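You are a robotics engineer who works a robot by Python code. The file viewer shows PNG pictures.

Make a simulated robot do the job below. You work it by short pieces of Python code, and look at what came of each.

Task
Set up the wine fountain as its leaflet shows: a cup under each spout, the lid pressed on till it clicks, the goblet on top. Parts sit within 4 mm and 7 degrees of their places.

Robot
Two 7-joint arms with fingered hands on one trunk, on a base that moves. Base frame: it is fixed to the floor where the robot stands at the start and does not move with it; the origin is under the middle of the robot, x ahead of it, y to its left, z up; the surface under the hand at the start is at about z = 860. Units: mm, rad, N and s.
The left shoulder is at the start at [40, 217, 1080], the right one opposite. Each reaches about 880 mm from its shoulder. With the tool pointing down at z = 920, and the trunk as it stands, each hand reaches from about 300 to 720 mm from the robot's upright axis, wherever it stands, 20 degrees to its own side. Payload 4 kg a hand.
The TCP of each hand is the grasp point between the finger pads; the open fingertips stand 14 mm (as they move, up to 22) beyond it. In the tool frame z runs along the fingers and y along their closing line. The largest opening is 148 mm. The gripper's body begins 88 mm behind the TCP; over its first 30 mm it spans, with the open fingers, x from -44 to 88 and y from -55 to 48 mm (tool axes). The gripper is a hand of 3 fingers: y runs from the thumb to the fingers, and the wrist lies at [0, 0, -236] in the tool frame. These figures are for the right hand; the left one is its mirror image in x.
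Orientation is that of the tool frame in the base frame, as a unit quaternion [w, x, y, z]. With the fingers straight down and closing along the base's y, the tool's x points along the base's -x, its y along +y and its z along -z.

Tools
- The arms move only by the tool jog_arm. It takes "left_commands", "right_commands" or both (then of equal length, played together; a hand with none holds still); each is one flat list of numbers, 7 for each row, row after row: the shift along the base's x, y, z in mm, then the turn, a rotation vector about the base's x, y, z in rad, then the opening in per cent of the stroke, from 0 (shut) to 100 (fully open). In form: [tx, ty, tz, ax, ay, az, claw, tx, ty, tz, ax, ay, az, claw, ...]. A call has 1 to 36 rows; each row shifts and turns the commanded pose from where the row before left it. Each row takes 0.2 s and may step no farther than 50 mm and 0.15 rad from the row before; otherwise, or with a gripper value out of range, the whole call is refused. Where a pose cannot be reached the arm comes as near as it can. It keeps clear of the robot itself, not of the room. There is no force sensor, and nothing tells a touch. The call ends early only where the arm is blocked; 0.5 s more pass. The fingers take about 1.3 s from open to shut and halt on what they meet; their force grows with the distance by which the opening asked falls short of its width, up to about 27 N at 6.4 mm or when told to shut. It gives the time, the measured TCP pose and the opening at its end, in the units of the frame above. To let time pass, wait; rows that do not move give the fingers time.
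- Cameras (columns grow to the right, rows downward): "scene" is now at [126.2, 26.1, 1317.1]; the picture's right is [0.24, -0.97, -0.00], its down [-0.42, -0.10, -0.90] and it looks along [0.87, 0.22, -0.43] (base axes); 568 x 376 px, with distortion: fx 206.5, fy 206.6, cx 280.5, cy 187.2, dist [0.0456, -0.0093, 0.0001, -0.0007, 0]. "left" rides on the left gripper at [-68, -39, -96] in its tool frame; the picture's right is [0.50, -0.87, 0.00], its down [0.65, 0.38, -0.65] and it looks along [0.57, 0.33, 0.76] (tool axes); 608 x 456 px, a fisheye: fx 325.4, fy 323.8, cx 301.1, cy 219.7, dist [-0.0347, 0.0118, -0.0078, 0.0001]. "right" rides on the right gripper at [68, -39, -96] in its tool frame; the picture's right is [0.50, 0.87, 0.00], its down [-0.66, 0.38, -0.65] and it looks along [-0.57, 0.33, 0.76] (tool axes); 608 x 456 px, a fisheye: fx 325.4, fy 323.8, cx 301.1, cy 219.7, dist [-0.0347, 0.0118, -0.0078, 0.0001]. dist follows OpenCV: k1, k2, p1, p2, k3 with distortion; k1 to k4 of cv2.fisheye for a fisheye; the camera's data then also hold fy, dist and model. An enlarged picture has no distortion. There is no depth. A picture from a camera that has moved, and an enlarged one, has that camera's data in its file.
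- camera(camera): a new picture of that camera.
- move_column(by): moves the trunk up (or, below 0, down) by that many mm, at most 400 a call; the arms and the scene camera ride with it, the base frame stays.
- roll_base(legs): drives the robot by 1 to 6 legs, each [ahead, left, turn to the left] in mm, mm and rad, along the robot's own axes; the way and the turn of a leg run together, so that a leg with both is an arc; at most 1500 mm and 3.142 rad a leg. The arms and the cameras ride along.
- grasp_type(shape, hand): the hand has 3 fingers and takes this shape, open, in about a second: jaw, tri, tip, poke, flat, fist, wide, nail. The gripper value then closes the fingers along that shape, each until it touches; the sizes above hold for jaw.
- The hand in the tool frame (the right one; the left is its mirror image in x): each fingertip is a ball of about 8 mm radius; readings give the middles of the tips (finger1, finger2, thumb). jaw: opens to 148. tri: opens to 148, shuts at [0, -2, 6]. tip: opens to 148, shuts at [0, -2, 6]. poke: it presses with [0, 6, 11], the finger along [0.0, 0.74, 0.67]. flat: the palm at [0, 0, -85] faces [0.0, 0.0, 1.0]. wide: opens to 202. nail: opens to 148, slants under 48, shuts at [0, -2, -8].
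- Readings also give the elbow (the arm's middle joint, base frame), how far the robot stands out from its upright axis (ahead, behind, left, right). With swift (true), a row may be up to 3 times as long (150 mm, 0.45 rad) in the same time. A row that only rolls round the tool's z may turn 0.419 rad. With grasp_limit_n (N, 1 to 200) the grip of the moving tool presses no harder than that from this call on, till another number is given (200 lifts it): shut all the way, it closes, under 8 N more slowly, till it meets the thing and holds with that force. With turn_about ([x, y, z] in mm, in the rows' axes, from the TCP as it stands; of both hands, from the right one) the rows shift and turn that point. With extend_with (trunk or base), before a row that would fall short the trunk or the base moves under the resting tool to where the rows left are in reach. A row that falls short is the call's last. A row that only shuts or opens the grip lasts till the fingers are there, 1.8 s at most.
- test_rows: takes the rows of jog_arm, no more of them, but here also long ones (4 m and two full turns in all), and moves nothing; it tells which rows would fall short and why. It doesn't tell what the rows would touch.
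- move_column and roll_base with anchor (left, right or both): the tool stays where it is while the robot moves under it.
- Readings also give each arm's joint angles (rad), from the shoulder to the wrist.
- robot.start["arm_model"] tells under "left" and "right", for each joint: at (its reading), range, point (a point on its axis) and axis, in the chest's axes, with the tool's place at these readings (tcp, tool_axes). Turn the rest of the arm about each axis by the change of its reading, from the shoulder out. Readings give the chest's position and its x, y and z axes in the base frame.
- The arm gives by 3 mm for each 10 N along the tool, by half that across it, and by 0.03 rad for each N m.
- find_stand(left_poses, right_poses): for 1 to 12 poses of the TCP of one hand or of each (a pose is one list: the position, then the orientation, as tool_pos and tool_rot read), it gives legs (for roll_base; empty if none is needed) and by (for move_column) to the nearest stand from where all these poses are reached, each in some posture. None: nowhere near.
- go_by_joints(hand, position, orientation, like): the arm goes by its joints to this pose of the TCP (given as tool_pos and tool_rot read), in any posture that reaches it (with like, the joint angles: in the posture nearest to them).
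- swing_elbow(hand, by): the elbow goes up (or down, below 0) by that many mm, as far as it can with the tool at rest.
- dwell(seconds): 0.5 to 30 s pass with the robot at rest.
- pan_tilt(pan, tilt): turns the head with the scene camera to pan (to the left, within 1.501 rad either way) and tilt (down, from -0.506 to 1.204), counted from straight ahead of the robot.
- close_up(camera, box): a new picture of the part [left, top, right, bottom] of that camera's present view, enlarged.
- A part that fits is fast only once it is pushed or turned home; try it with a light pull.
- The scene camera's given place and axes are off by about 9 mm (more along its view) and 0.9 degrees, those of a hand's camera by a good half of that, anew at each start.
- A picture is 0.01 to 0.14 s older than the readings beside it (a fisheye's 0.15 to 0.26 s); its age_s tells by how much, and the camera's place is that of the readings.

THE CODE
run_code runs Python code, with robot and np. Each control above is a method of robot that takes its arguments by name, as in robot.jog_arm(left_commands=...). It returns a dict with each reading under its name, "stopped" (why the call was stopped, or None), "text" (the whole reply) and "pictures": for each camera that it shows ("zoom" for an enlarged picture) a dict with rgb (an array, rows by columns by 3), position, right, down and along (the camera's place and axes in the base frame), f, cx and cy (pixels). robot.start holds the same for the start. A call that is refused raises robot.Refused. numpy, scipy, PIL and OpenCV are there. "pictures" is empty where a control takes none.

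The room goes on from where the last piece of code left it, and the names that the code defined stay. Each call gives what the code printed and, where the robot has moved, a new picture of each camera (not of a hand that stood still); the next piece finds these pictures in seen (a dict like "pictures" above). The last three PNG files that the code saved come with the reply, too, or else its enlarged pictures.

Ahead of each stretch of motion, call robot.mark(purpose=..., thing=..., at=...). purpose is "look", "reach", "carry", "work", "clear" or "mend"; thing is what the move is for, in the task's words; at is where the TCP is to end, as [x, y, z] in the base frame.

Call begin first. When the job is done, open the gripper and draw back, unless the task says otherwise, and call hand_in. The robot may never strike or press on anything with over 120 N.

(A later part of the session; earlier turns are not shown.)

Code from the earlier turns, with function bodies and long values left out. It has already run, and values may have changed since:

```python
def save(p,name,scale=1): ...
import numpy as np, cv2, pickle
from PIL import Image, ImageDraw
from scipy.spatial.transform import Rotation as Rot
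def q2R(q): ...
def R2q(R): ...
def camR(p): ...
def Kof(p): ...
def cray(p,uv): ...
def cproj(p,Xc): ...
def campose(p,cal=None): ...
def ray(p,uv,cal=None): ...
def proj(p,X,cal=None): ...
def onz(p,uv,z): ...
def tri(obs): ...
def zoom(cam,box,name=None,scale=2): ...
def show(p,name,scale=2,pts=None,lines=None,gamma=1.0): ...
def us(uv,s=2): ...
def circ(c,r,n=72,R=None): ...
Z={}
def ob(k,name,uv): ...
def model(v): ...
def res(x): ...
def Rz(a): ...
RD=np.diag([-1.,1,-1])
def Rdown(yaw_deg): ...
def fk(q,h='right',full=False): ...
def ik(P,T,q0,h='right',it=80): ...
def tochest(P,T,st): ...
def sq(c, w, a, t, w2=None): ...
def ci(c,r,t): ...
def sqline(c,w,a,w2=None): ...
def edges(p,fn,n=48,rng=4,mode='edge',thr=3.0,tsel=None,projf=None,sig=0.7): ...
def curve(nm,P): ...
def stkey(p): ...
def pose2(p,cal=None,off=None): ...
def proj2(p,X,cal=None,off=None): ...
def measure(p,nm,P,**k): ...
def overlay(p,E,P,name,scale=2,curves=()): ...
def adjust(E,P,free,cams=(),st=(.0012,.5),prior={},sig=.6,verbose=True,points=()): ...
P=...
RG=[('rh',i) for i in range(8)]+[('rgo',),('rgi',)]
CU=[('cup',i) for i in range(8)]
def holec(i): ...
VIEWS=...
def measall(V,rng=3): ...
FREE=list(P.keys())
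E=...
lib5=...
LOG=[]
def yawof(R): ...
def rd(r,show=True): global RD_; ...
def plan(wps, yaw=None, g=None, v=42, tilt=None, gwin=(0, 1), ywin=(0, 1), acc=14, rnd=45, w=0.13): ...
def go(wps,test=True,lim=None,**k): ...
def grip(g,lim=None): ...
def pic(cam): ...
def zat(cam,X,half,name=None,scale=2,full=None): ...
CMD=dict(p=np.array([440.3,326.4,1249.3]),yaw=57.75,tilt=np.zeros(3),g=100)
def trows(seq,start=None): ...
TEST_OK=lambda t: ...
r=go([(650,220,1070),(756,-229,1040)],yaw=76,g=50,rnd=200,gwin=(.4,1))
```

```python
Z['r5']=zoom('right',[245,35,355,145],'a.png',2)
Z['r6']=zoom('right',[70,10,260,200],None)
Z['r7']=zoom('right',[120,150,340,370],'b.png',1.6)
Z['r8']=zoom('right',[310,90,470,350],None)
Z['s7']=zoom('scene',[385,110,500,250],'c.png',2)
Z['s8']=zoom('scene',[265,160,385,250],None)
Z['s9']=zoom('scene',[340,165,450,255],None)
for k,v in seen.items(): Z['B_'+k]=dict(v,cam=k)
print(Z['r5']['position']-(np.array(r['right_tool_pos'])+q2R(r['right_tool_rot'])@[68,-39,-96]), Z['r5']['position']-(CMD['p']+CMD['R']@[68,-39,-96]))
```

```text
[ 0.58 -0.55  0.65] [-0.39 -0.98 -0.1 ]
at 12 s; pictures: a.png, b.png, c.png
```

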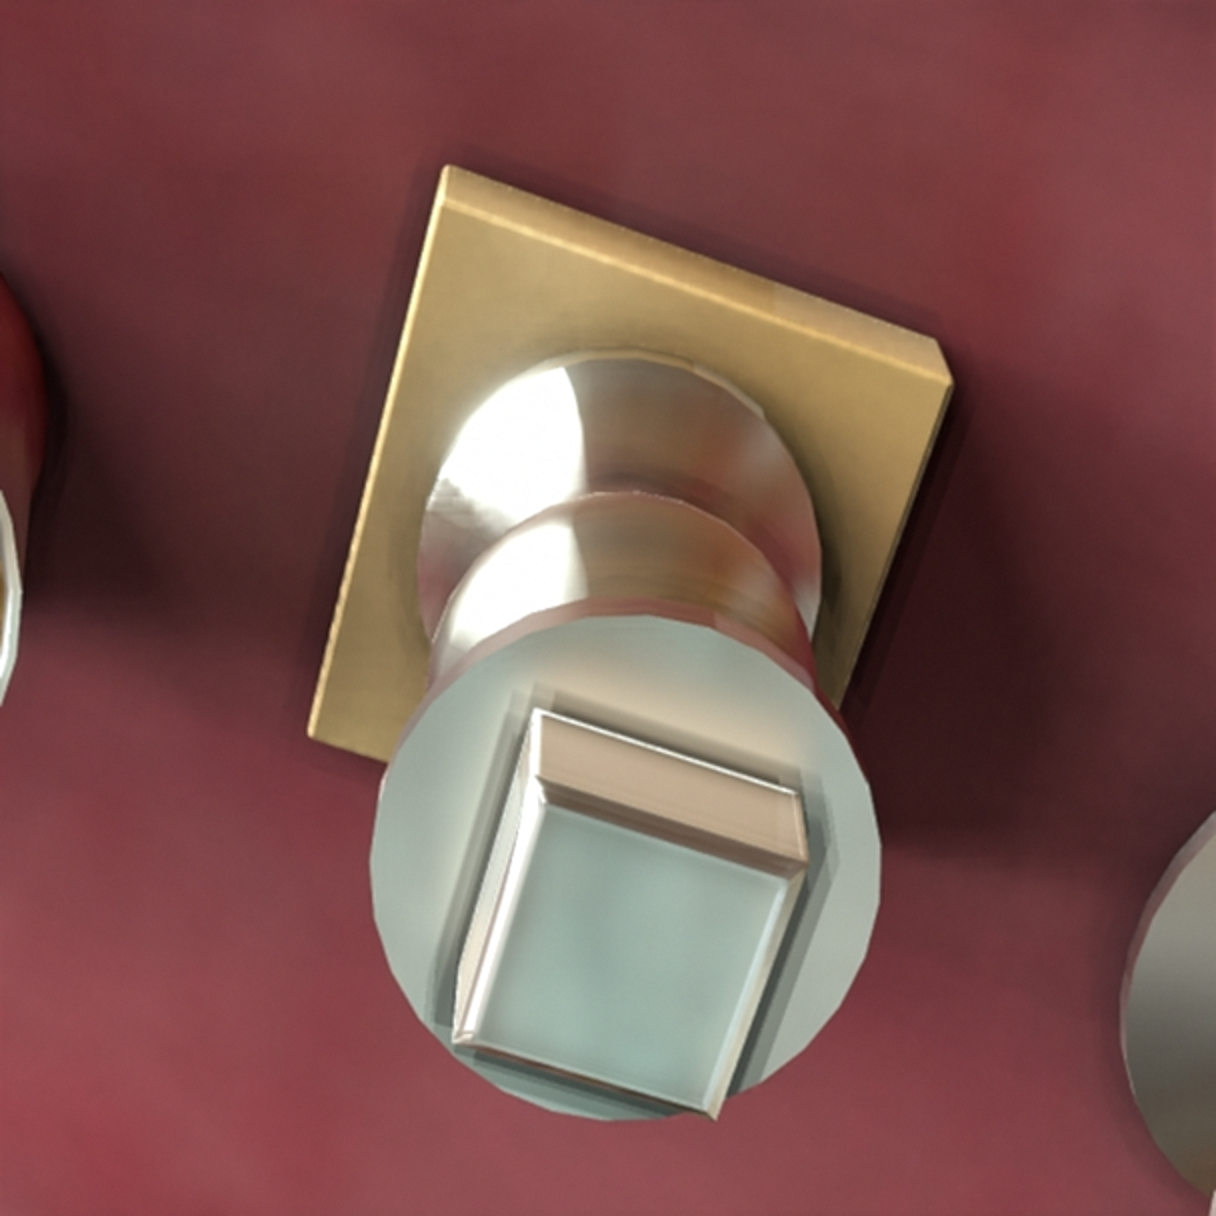

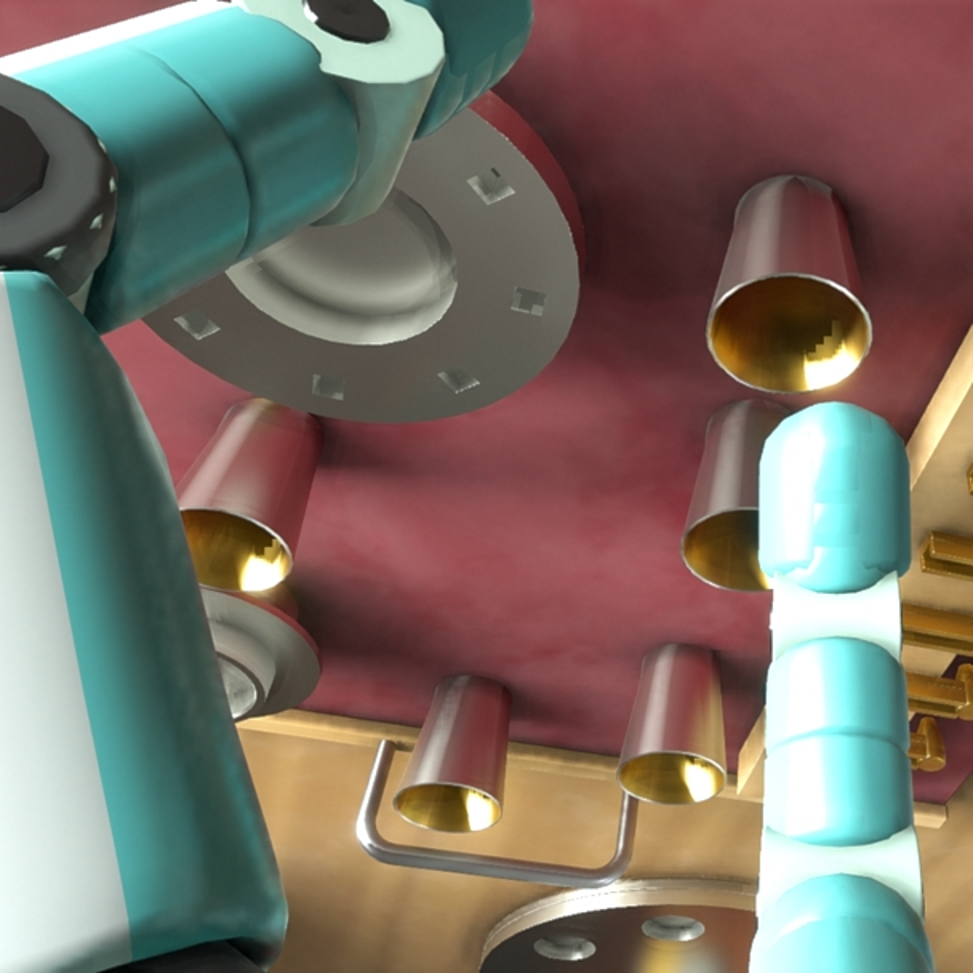

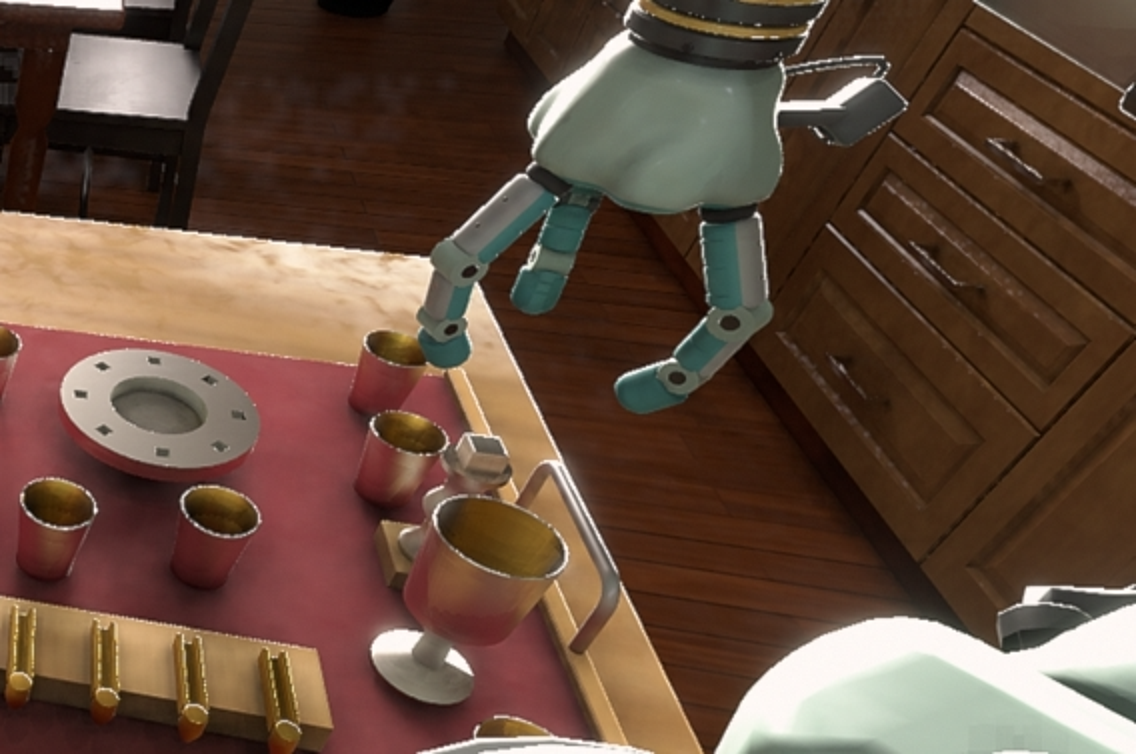

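```python
def cupc(i): return lambda Q:[Q['c%dx'%i],Q['c%dy'%i],Q['cup_z']]
PT=[(Z['r7'],cupc(4),us((789,333),1.6)),(Z['r7'],cupc(0),us((672,778),1.6)),(Z['r7'],cupc(1),us((447,807),1.6)),(Z['B_right'],cupc(6),np.array([210,82.])),(Z['B_right'],cupc(7),np.array([102,50.]))]
PT+=[(Z['s7'],cupc(i),us(uv)) for i,uv in [(3,(58,501)),(4,(220,510)),(6,(408,433))]]
adjust(E,P,FREE,cams=['scene','left','right'],points=PT,verbose=0)
VIEWS['r6']=CU[6:]; VIEWS['r7']=[('cup',i) for i in (0,1,4)]; VIEWS['s8']=RG+CU[:5]; VIEWS['s7']=RG+[('cup',i) for i in (3,4,6,7)]
for it in range(2):
    E=measall(VIEWS,3-it); adjust(E,P,FREE,cams=['scene','left','right'],verbose=2*it)
overlay(Z['r6'],E,P,'a.png',1.2); overlay(Z['r7'],E,P,'b.png',1.2,RG)
def tri2(obs):
    A=np.zeros((3,3));b=np.zeros(3);L=[]
    for p,uv in obs:
        R,C=pose2(p); d=R@cray(p,uv)[0]; M=np.eye(3)-np.outer(d,d); A+=M;b+=M@C;L.append((M,C))
    X=np.linalg.solve(A,b); return X,[round(float(np.linalg.norm(M@(X-C))),2) for M,C in L]
def onz2(p,uv,z):
    R,C=pose2(p); d=cray(p,uv)@R.T; X=C+d*((z-C[2])/d[:,2])[:,None]; return X[0] if len(X)==1 else X
print('top',tri2([(Z['r5'],us((630,957))),(Z['s7'],us((484,446))),(Z['r1'],us((328,912)))]))
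print('block corners',tri2([(Z['r5'],us((308,737))),(Z['s7'],us((381,521)))]))
print('gob',tri2([(Z['B_right'],(411,192)),(Z['s7'],us((499,537))),(Z['r1'],us((433,778)))]))
T=CMD['R']
for uv in [(730,322),(677,378),(630,392),(735,215)]:
    R,C=pose2(Z['s7']); d=R@cray(Z['s7'],us(uv))[0]; Ct=T.T@(C-CMD['p']); dt=T.T@d
    n=np.array([-.5,.866,0]); e=np.array([.866,.5,0]); o=10*np.sign(n@Ct); X=Ct+dt*(o-n@Ct)/(n@dt); print('finger r,z',e@X,X[2], n@dt)
```

```text
n 3401 med px 0.18 out 0.02
pl_x=641.34(0.73); pl_y=470.21(0.82); pl_z=876.42(1.80); pl_R=90.04(0.13); pl_a=-119.54(0.07); hole_r=17.39(0.03); pl_r=121.72(0.18); boss_h=13.90(0.05); boss_r=25.51(0.05); sock_w=19.04(0.09); cup_z=918.48(1.80); cup_r=20.81(0.03); rg_x=845.49(0.79); rg_y=-83.65(0.75); rg_z=901.53(1.82); rg_a=178.17(0.09); rg_R=49.96(0.09); rh_w=8.00(0.07); rg_ro=63.06(0.10); rg_ri=30.56(0.07); c0x=711.94(0.64); c0y=133.28(0.67); c1x=793.70(0.69); c1y=180.46(0.72); c2x=873.58(0.75); c2y=29.00(0.74); c3x=716.74(0.64); c3y=-13.55(0.67); c4x=728.15(0.66); c4y=-104.03(0.69); c5x=586.62(0.68); c5y=-220.08(0.72); c6x=823.13(0.75); c6y=-226.27(0.80); c7x=916.68(0.85); c7y=-241.26(0.85)
scene [-0.   -0.15  1.33] [-2.9   0.42  6.63] sd [0.04 0.07 0.06] [0.83 1.54 1.26]
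left [ 0.03 -0.77  0.13] [ 0.81 -3.3  -0.92] sd [0.09 0.09 0.09] [0.88 1.33 1.51]
right [0.29 0.2  0.06] [-1.8   4.58 -3.23] sd [0.05 0.06 0.06] [0.61 1.24 1.47]
('left', np.float64(564.6), np.float64(344.3), np.float64(1206.2)) [ 0.02 -0.02 -0.03] [ 0.06 -0.06 -0.05]
('right', np.float64(365.0), np.float64(-170.3), np.float64(1254.0)) [ 0.   -0.02  0.03] [ 0.04 -0.1   1.  ]
('right', np.float64(439.3), np.float64(249.0), np.float64(1344.3)) [-0.01  0.03 -0.04] [-0.23  0.02 -0.68]
('right', np.float64(777.0), np.float64(-305.4), np.float64(1135.9)) [-0.02 -0.02  0.02] [ 0.15  0.12 -0.2 ]
('scene', np.float64(126.2), np.float64(26.1), np.float64(1317.1)) [ 0.   -0.01 -0.  ] [-0.17 -0.17  0.1 ]
('scene', np.float64(205.7), np.float64(74.7), np.float64(1382.2)) [ 0.01  0.02 -0.  ] [ 0.4   0.13 -0.24]
('scene', np.float64(206.3), np.float64(71.0), np.float64(1380.3)) [ 0.   -0.01 -0.01] [-0.23  0.06  0.06]
top (array([ 756.91, -232.49,  964.28]), [0.79, 0.22, 0.99])
block corners (array([ 779.2 , -212.4 ,  881.79]), [0.43, 0.43])
gob (array([ 673.74, -211.64,  973.51]), [3.12, 1.4, 1.78])
finger r,z 65.56334966049889 -47.28132548733083 -0.8902464206078835
finger r,z 60.66660403137819 -13.440277103106268 -0.869363995584856
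finger r,z 48.197290097115676 2.705166018241812 -0.8572154474495034
finger r,z 46.14859046640776 -91.24355299393139 -0.9102888419075615
at 12 s; pictures: a.png, b.png
```

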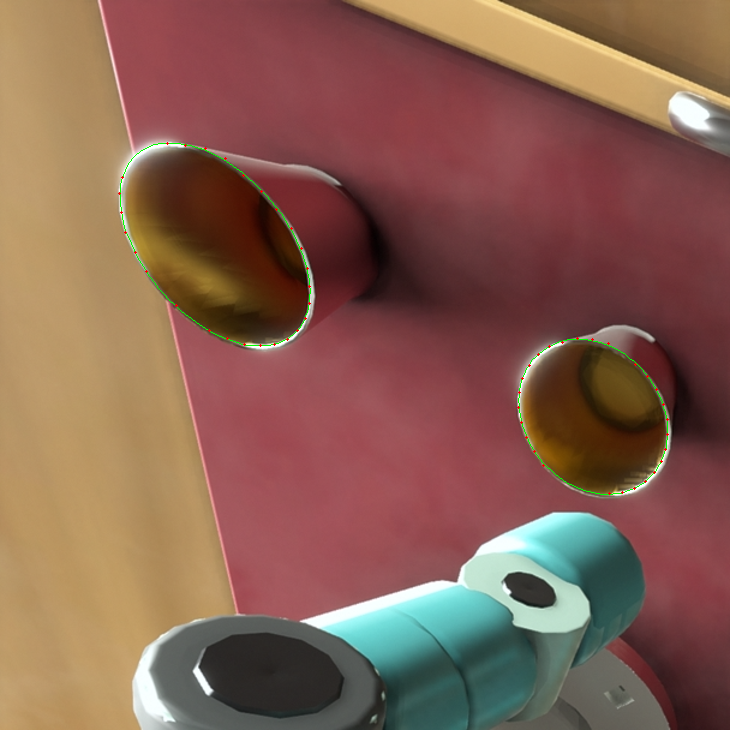

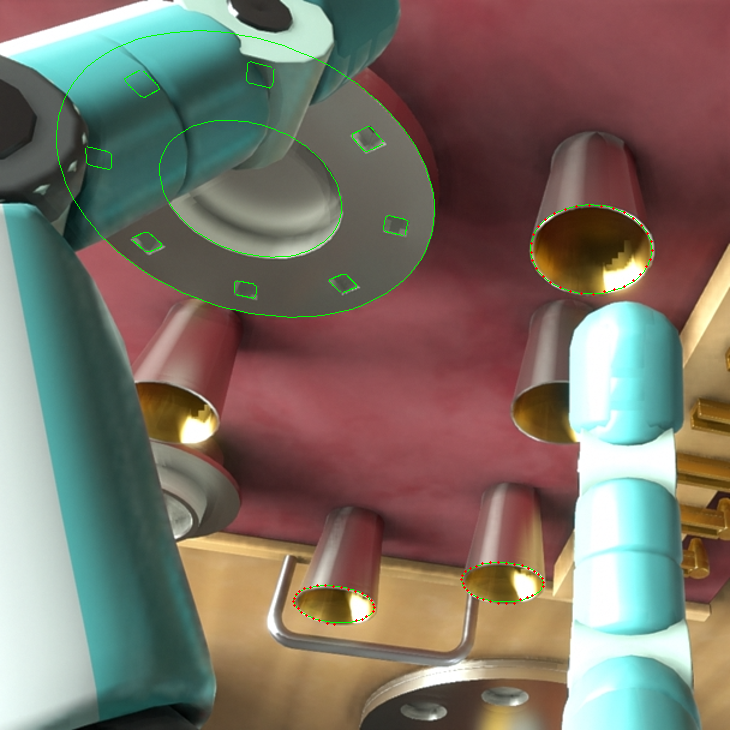

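```python
def sil(p,c,r):
    R,C=pose2(p); d=np.array(c)-C; L=np.linalg.norm(d); d/=L; a=np.cross(d,[0,0,1.]);a/=np.linalg.norm(a);b=np.cross(d,a); t=np.linspace(0,2*np.pi,49)
    return np.array(c)+r*(np.outer(np.cos(t),a)+np.outer(np.sin(t),b))
def draw(p,name,lines=(),pts=(),scale=2,gamma=1.,crop=None):
    a=p['rgb']
    if gamma!=1: a=(255*(a/255.)**gamma).astype(np.uint8)
    im=Image.fromarray(a); im=im.resize((int(round(im.width*scale)),int(round(im.height*scale))),Image.BICUBIC); d=ImageDraw.Draw(im)
    for L in lines: d.line([tuple(x) for x in (proj2(p,L)+.5)*scale-.5],fill=(255,0,255))
    for X in pts:
        u,v=((proj2(p,X)+.5)*scale-.5)[0]; d.line([(u-5,v),(u+5,v)],fill=(255,0,0)); d.line([(u,v-5),(u,v+5)],fill=(255,0,0))
    if crop: im=im.crop(crop)
    if name: im.save(name)
    return im
tips=np.array(r['right_fingertips'])@CMD['R'].T+CMD['p']+[-.4,-.4,-.3]
Z['s10']=zat('scene',tips,45); Z['r9']=zoom('right',[150,60,470,340])
draw(Z['s10'],'a.png',[sil(Z['s10'],t,8) for t in tips],tips)
draw(Z['r9'],'b.png',[sil(Z['r9'],t,8) for t in tips],tips,1.6)
Z['s11']=zat('scene',[756,-232,925],40)
c=[756.9,-232.5]
L=[circ(c+[952],17),circ(c+[884],17),sqline(c+[964.3],15,np.radians(-1.8)),sqline(c+[952],17,np.radians(-1.8)),sqline(c+[881.8],44,np.radians(-1.8))]
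a=draw(Z['r5'],None,L,scale=1.4); b=draw(Z['s11'],None,L,scale=2.2,crop=(300,0,900,830))
im=Image.new('RGB',(1451,851)); im.paste(a,(0,0)); im.paste(b,(851,0)); im.save('c.png')
```

```text
at 12 s; pictures: a.png, b.png, c.png
```

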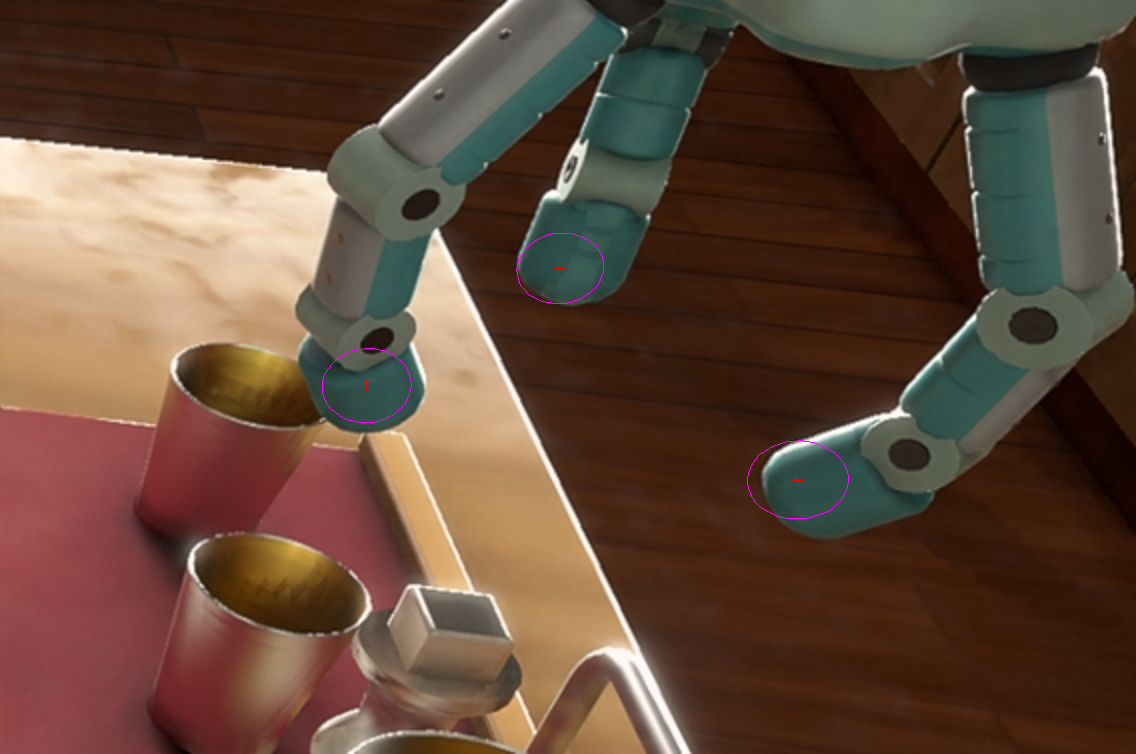

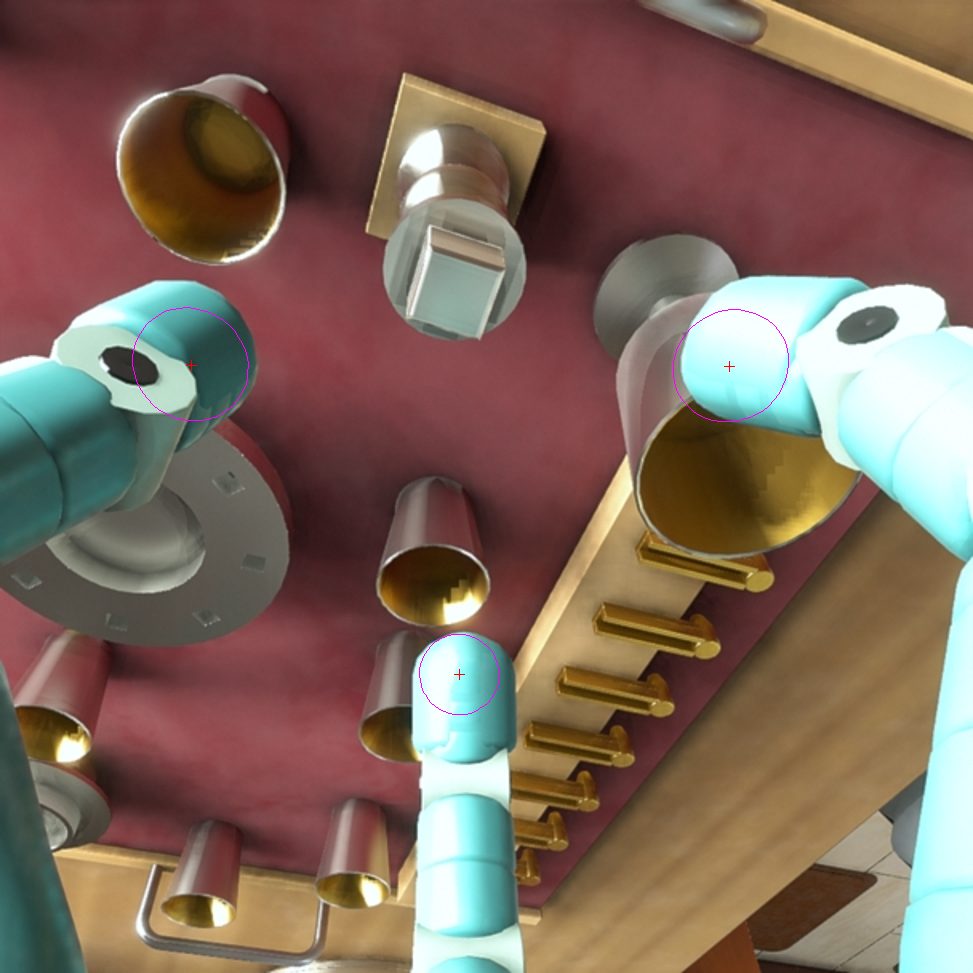

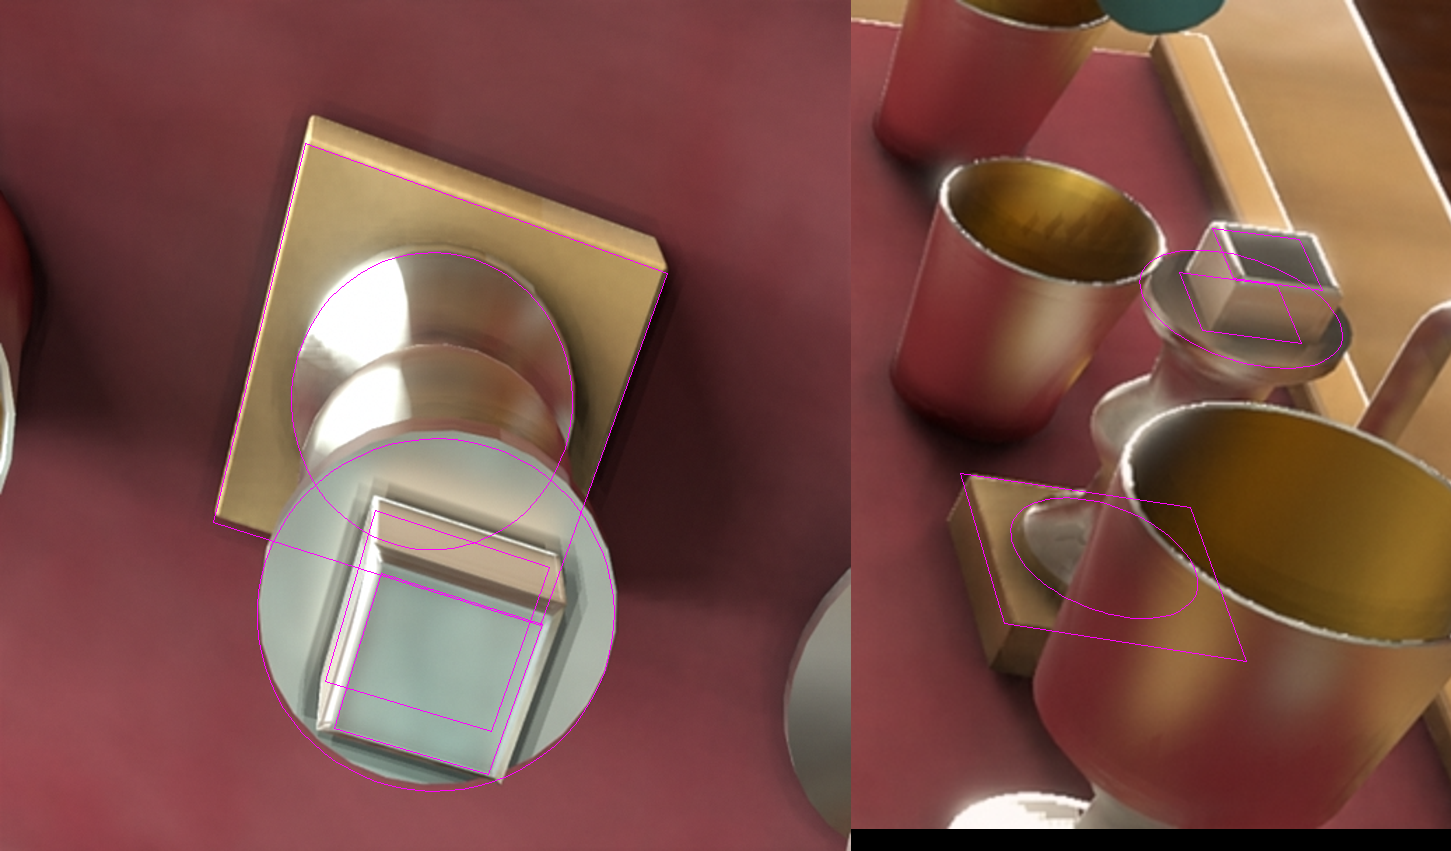

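```python
P.update(co_x=756.9,co_y=-232.9,co_a=np.radians(-1.8),clr_z=951.5,clr_r=16.8,pg_z=951.5,pg_w=18.0,ft_z=884,ft_r=17,top_z=964,top_w=15.5)
CO=[('c','co','clr')]
for it in range(2):
    E2=[(Z[k],nm,measure(Z[k],nm,P,rng=4-2*it)) for k in('r5','s11') for nm in CO]
    adjust(E2,P,['co_x','co_y','clr_z','clr_r'],st=None,verbose=it)
for a,b in [((535,709),(798,792)),((453,1043),(717,1119)),((545,806),(785,879))]:
    X=onz2(Z['r5'],us([a,b]),952 if a[1]<800 else 963); d=X[0]-X[1]; print(X.mean(0),np.linalg.norm(d),np.degrees(np.arctan2(d[1],d[0])))
X=onz2(Z['r5'],us([(545,806),(470,1035)]),964); d=X[1]-X[0]; print(np.degrees(np.arctan2(d[1],d[0]))-90)
X=onz2(Z['r5'],us([(785,879),(708,1105)]),964); d=X[1]-X[0]; print(np.degrees(np.arctan2(d[1],d[0]))-90)
overlay(Z['r5'],E2,P,'a.png',1.2); overlay(Z['s11'],E2,P,'b.png',2)
```

```text
n 86 med px 0.32 out 0.05
co_x=757.00(0.02); co_y=-233.53(0.03); clr_z=952.64(0.06); clr_r=16.92(0.01)
[ 756.66 -242.28  952.  ] 17.869586354058477 -1.318210707701448
[ 757.   -223.93  963.  ] 18.11360955479411 -1.1982687047704574
[ 756.43 -240.43  963.  ] 15.655634561277342 -1.0705994844718132
-3.1504922329918514
-0.7331611843241888
at 12 s; pictures: a.png, b.png
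```

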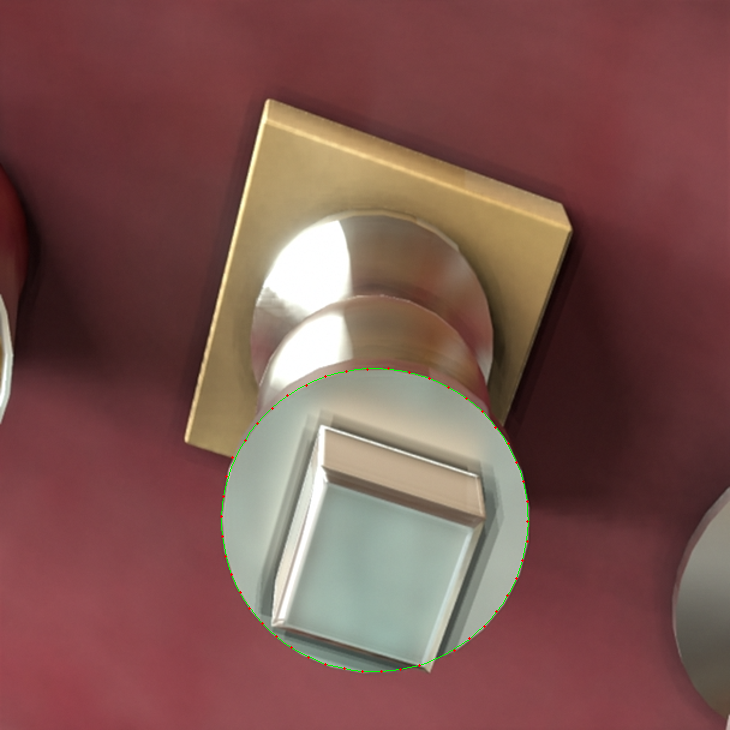

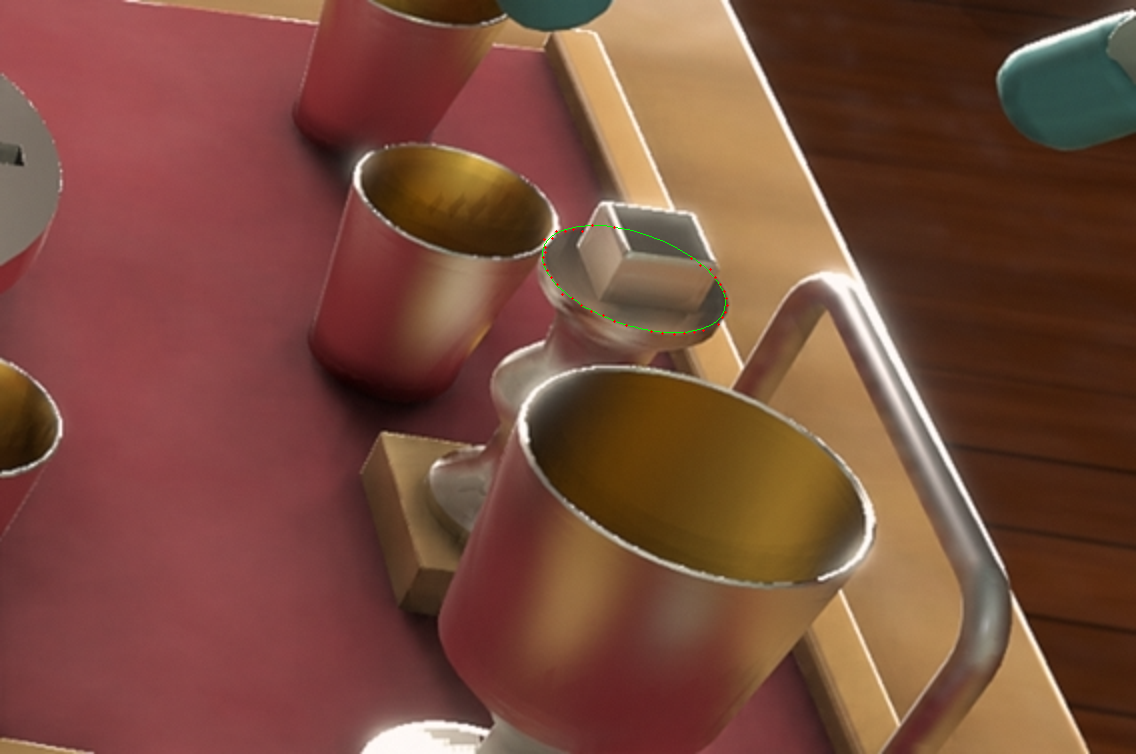

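```python
r=go([(757.5,-233,1000),(757.5,-233,957.4)],g=32,v=25,acc=9)
Z['r10']=zoom('right',[205,115,400,310],None); Z['s12']=zat('scene',[757,-233,945],40)
print(r['right_fingertips'])
for it in range(2):
    E2=[(Z[k],nm,measure(Z[k],nm,P,rng=8-5*it)) for k in('r10',) for nm in CO]
    Q=dict(P); adjust(E2,Q,['co_x','co_y'],st=None,verbose=it); 
    P.update(co_x=Q['co_x'],co_y=Q['co_y'])
def toolfromcam(p):
    # tool pose that goes with the camera's given pose
    m=np.array([[0.50,0.866,0.0],[-0.6565,0.379,-0.652],[-0.565,0.326,0.758]]).T; U,S_,V=np.linalg.svd(m); m=U@V
    R=camR(p)@m.T; return p['position']-R@np.array([68,-39,-96.]),R
print(toolfromcam(Z['r10'])[0])
overlay(Z['r10'],E2,P,'a.png',1.6); draw(Z['s12'],'b.png',[circ([757,-233.5,952.6],17)])
```

```text
t 14.0 stop None | cmd [ 757.5 -233.   957.4] yaw 76.0 | read-cmd [-0.2 -0.6  1.4] [ 0.09  0.07 -0.22] | w 47.8 q [ 1.66  2.08 -1.51  1.63 -2.33  2.12  0.08] chest z 1167.9
[[27.1, 15.1, 6.4], [-26.9, 14.4, 6.1], [0.3, -31.6, 5.3]]
n 27 med px 0.52 out 0.22
co_x=758.61(0.03); co_y=-234.51(0.03)
[ 759.44 -232.86  957.  ]
at 14 s; pictures: scene, right, a.png, b.png
```

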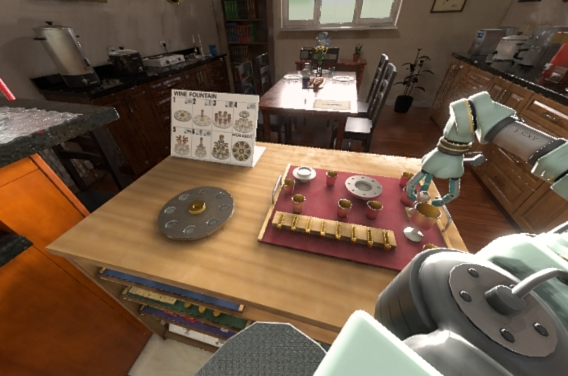

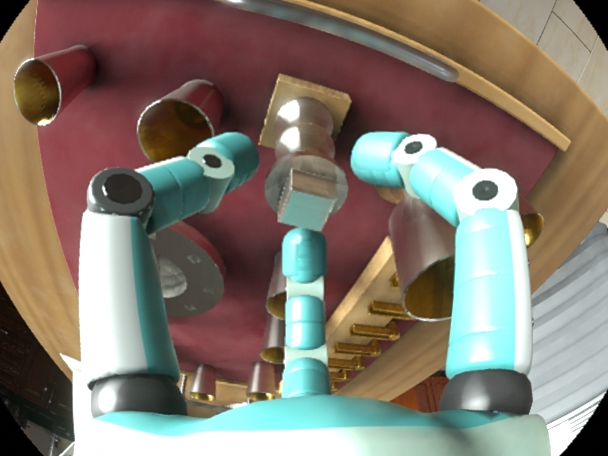

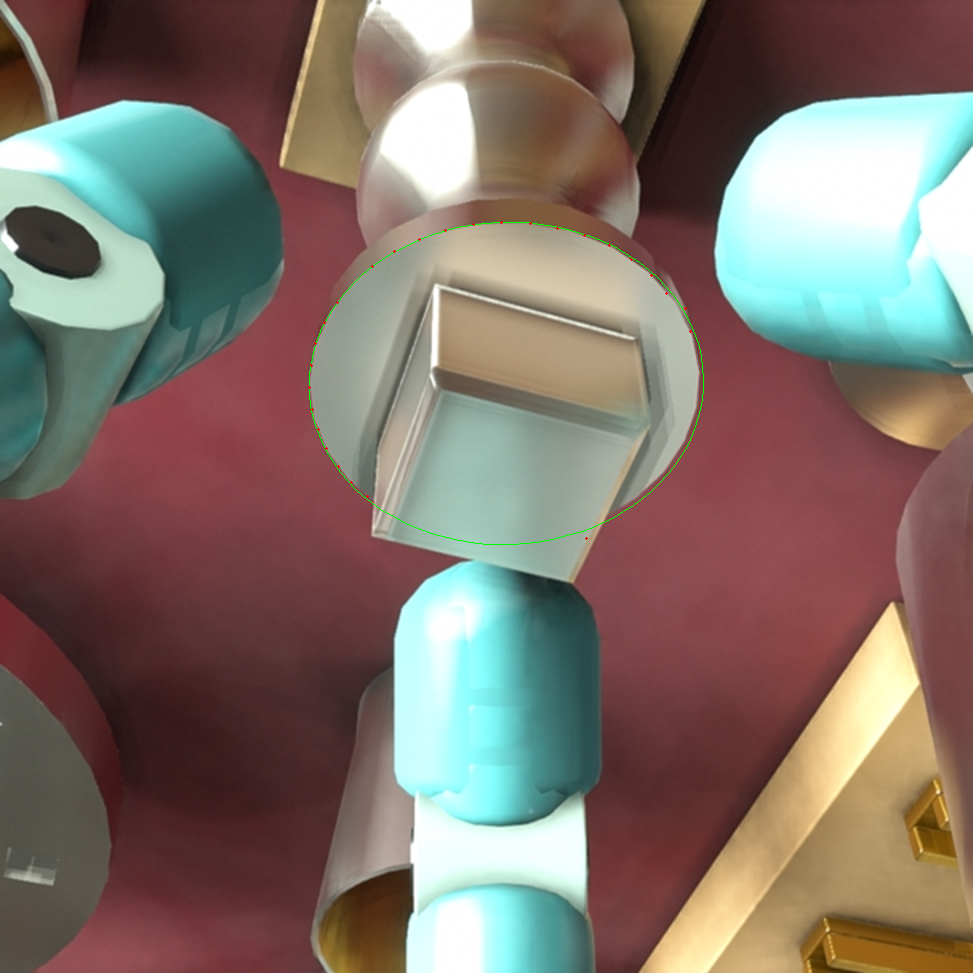

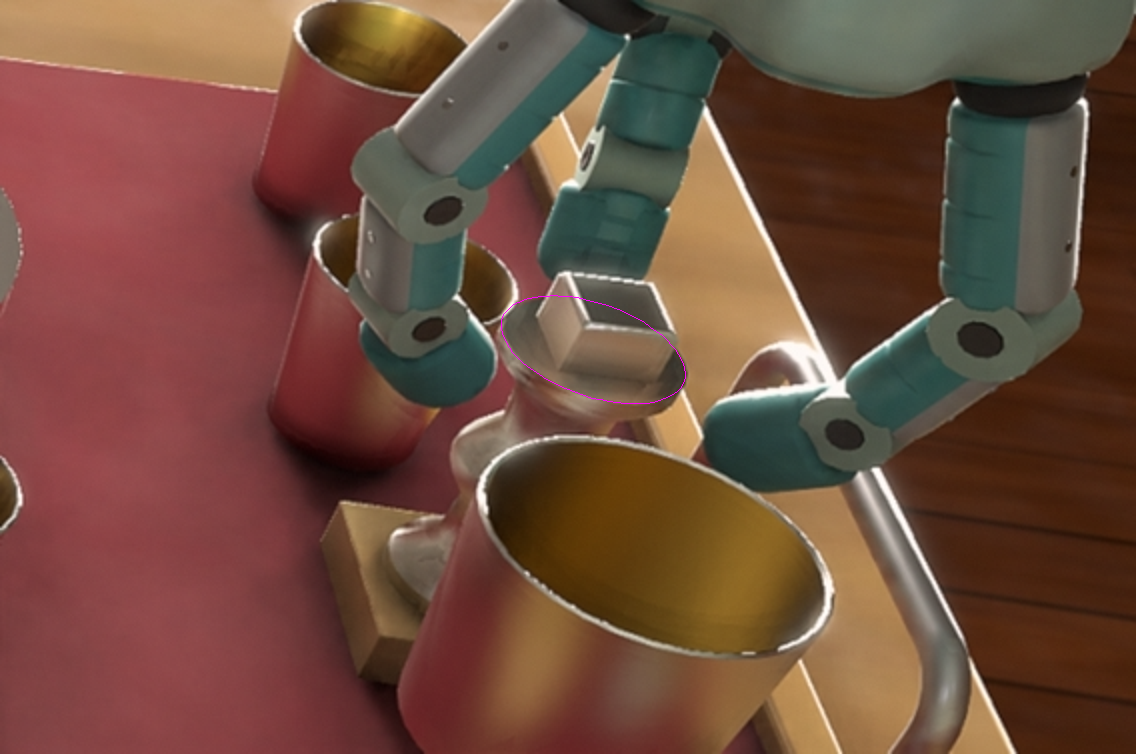

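```python
r=grip(0,lim=12)
Z['r11']=zoom('right',[205,75,400,270],'a.png',1.6); Z['s13']=zat('scene',[757,-233,935],40)
draw(Z['s13'],'b.png',[circ([757,-233.5,952.6],17)])
```

```text
t 15.5 stop None | cmd [ 757.5 -233.   957.4] yaw 76.0 | read-cmd [ 1.1 -1.8  0.5] [ 0.11  0.23 -0.22] | w 30.9 q [ 1.66  2.08 -1.51  1.63 -2.33  2.12  0.08] chest z 1167.8
tips [[18.9, 10.2, 5.6], [-18.8, 10.9, 5.5], [0.5, -22.3, 3.8]]
at 15 s; pictures: scene, right, a.png, b.png
```

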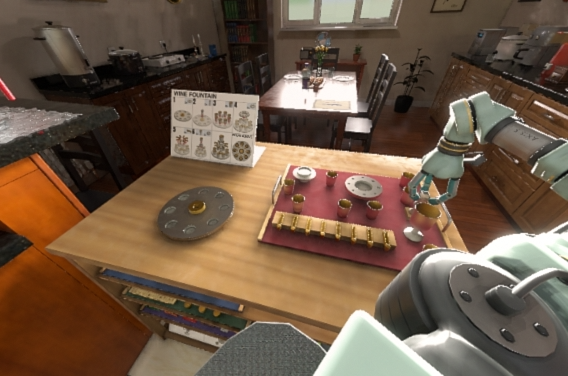

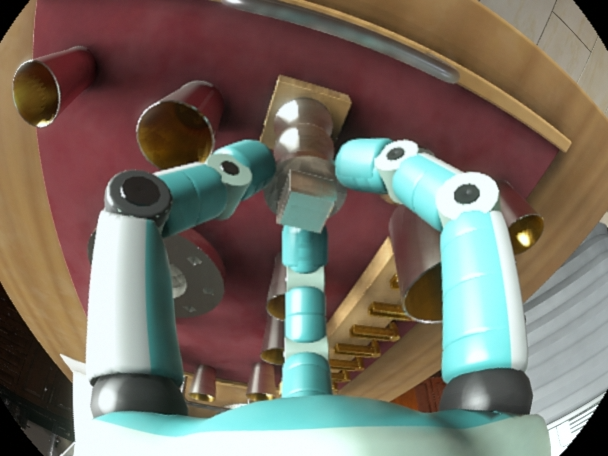

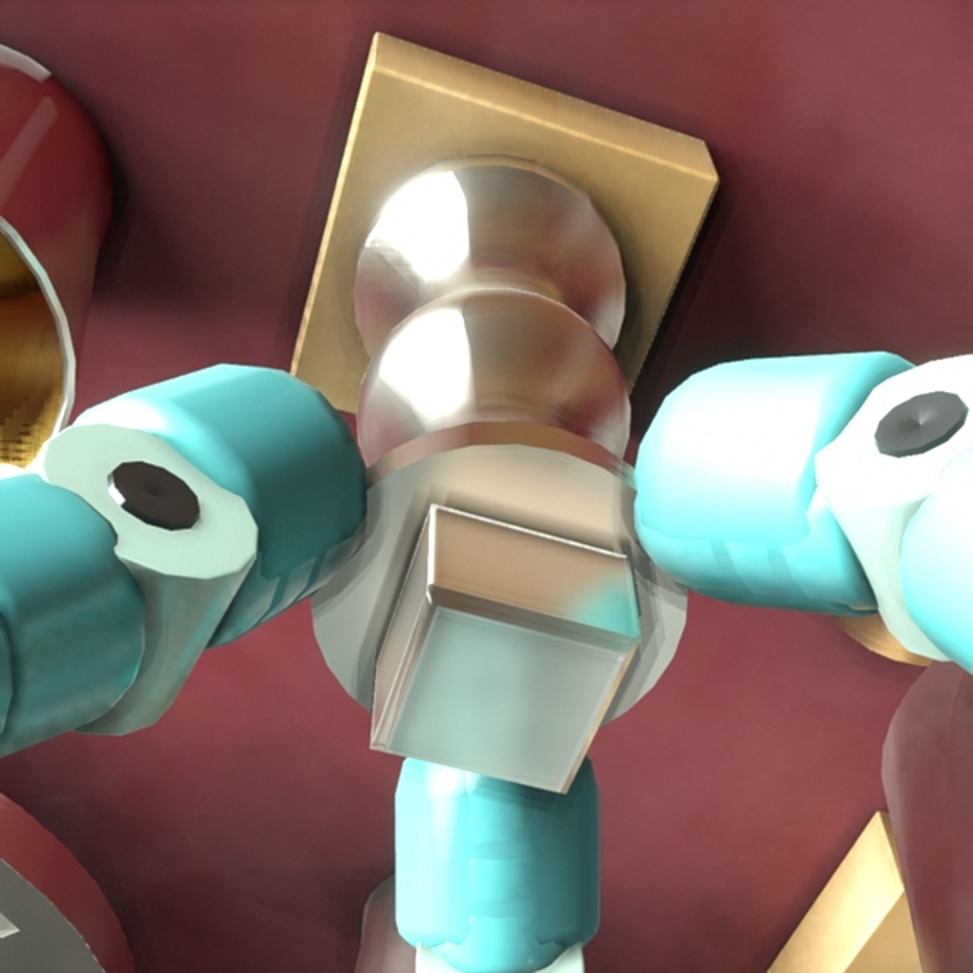

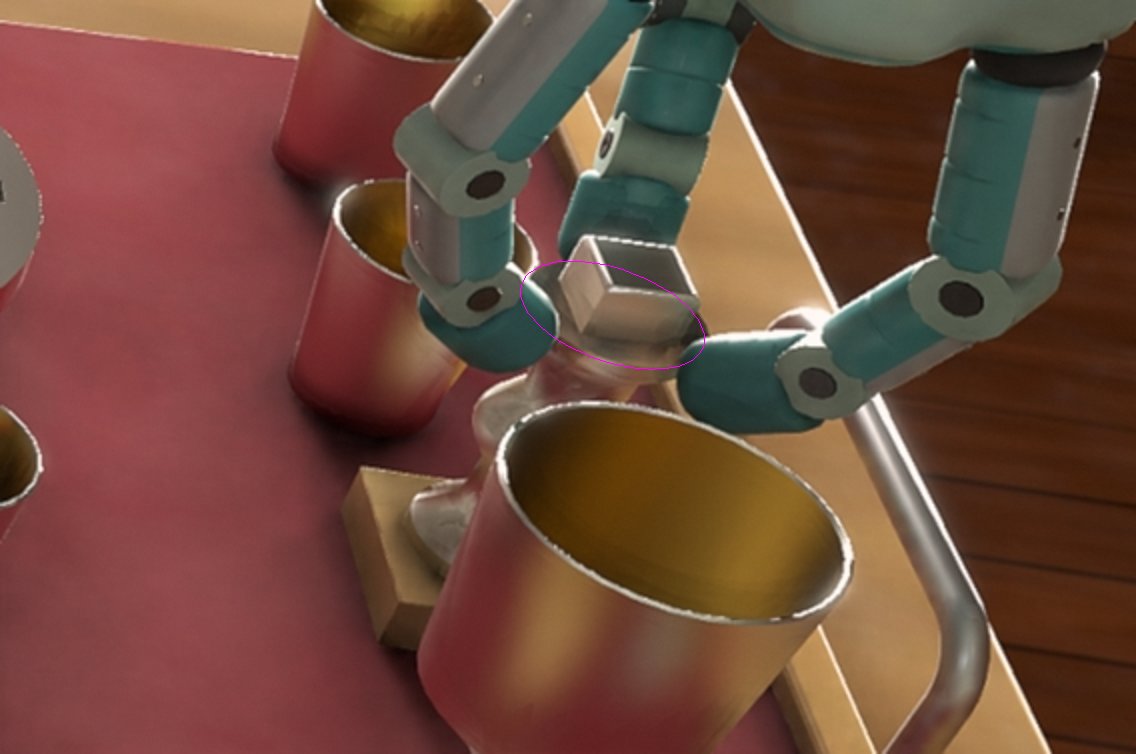

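```python
robot.mark(purpose='carry',thing='column into the base plate',at=[641,470,966])
def cat(*segs,lim=None,test=True):
    # several planned stretches in one call
    keep=dict(CMD); rows=[]
    for wps,k in segs:
        a,e=plan(wps,**k); rows+=a; CMD.update(e)
    end=dict(CMD); CMD.update(keep)
    calls=[rows[i:i+36*7] for i in range(0,len(rows),36*7)]
    if test:
        t=robot.test_rows(right_commands=calls[0])['text']
        if not TEST_OK(t) or test=='only': print('TEST:',len(rows)//7,t); return None
    for c in calls:
        r=robot.jog_arm(right_commands=c,**({} if lim is None else dict(grasp_limit_n=lim)))
        if r['stopped']: print('STOPPED',r['stopped']); break
    CMD.update(end); return rd(r)
r=cat(([(757.5,-233,977)],dict(v=8,acc=6)),([(757.5,-233,1045),(715,120,1045),(641.5,470.4,1040),(641.5,470.4,990)],dict(yaw=92.8,rnd=60,ywin=(.1,.85))))
Z['r12']=zoom('right',[205,55,400,250],'a.png',2); Z['s14']=zat('scene',[641,470,925],48,'b.png',2.2)
```

```text
t 22.1 stop None | cmd [641.5 470.4 990. ] yaw 92.8 | read-cmd [-0.3 -0.9  0.6] [ 0.08 -0.08 -0.21] | w 31.2 q [ 1.62  0.35 -1.4   0.79 -2.42  2.14  0.66] chest z 1166.0
at 22 s; pictures: scene, right, a.png, b.png
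```

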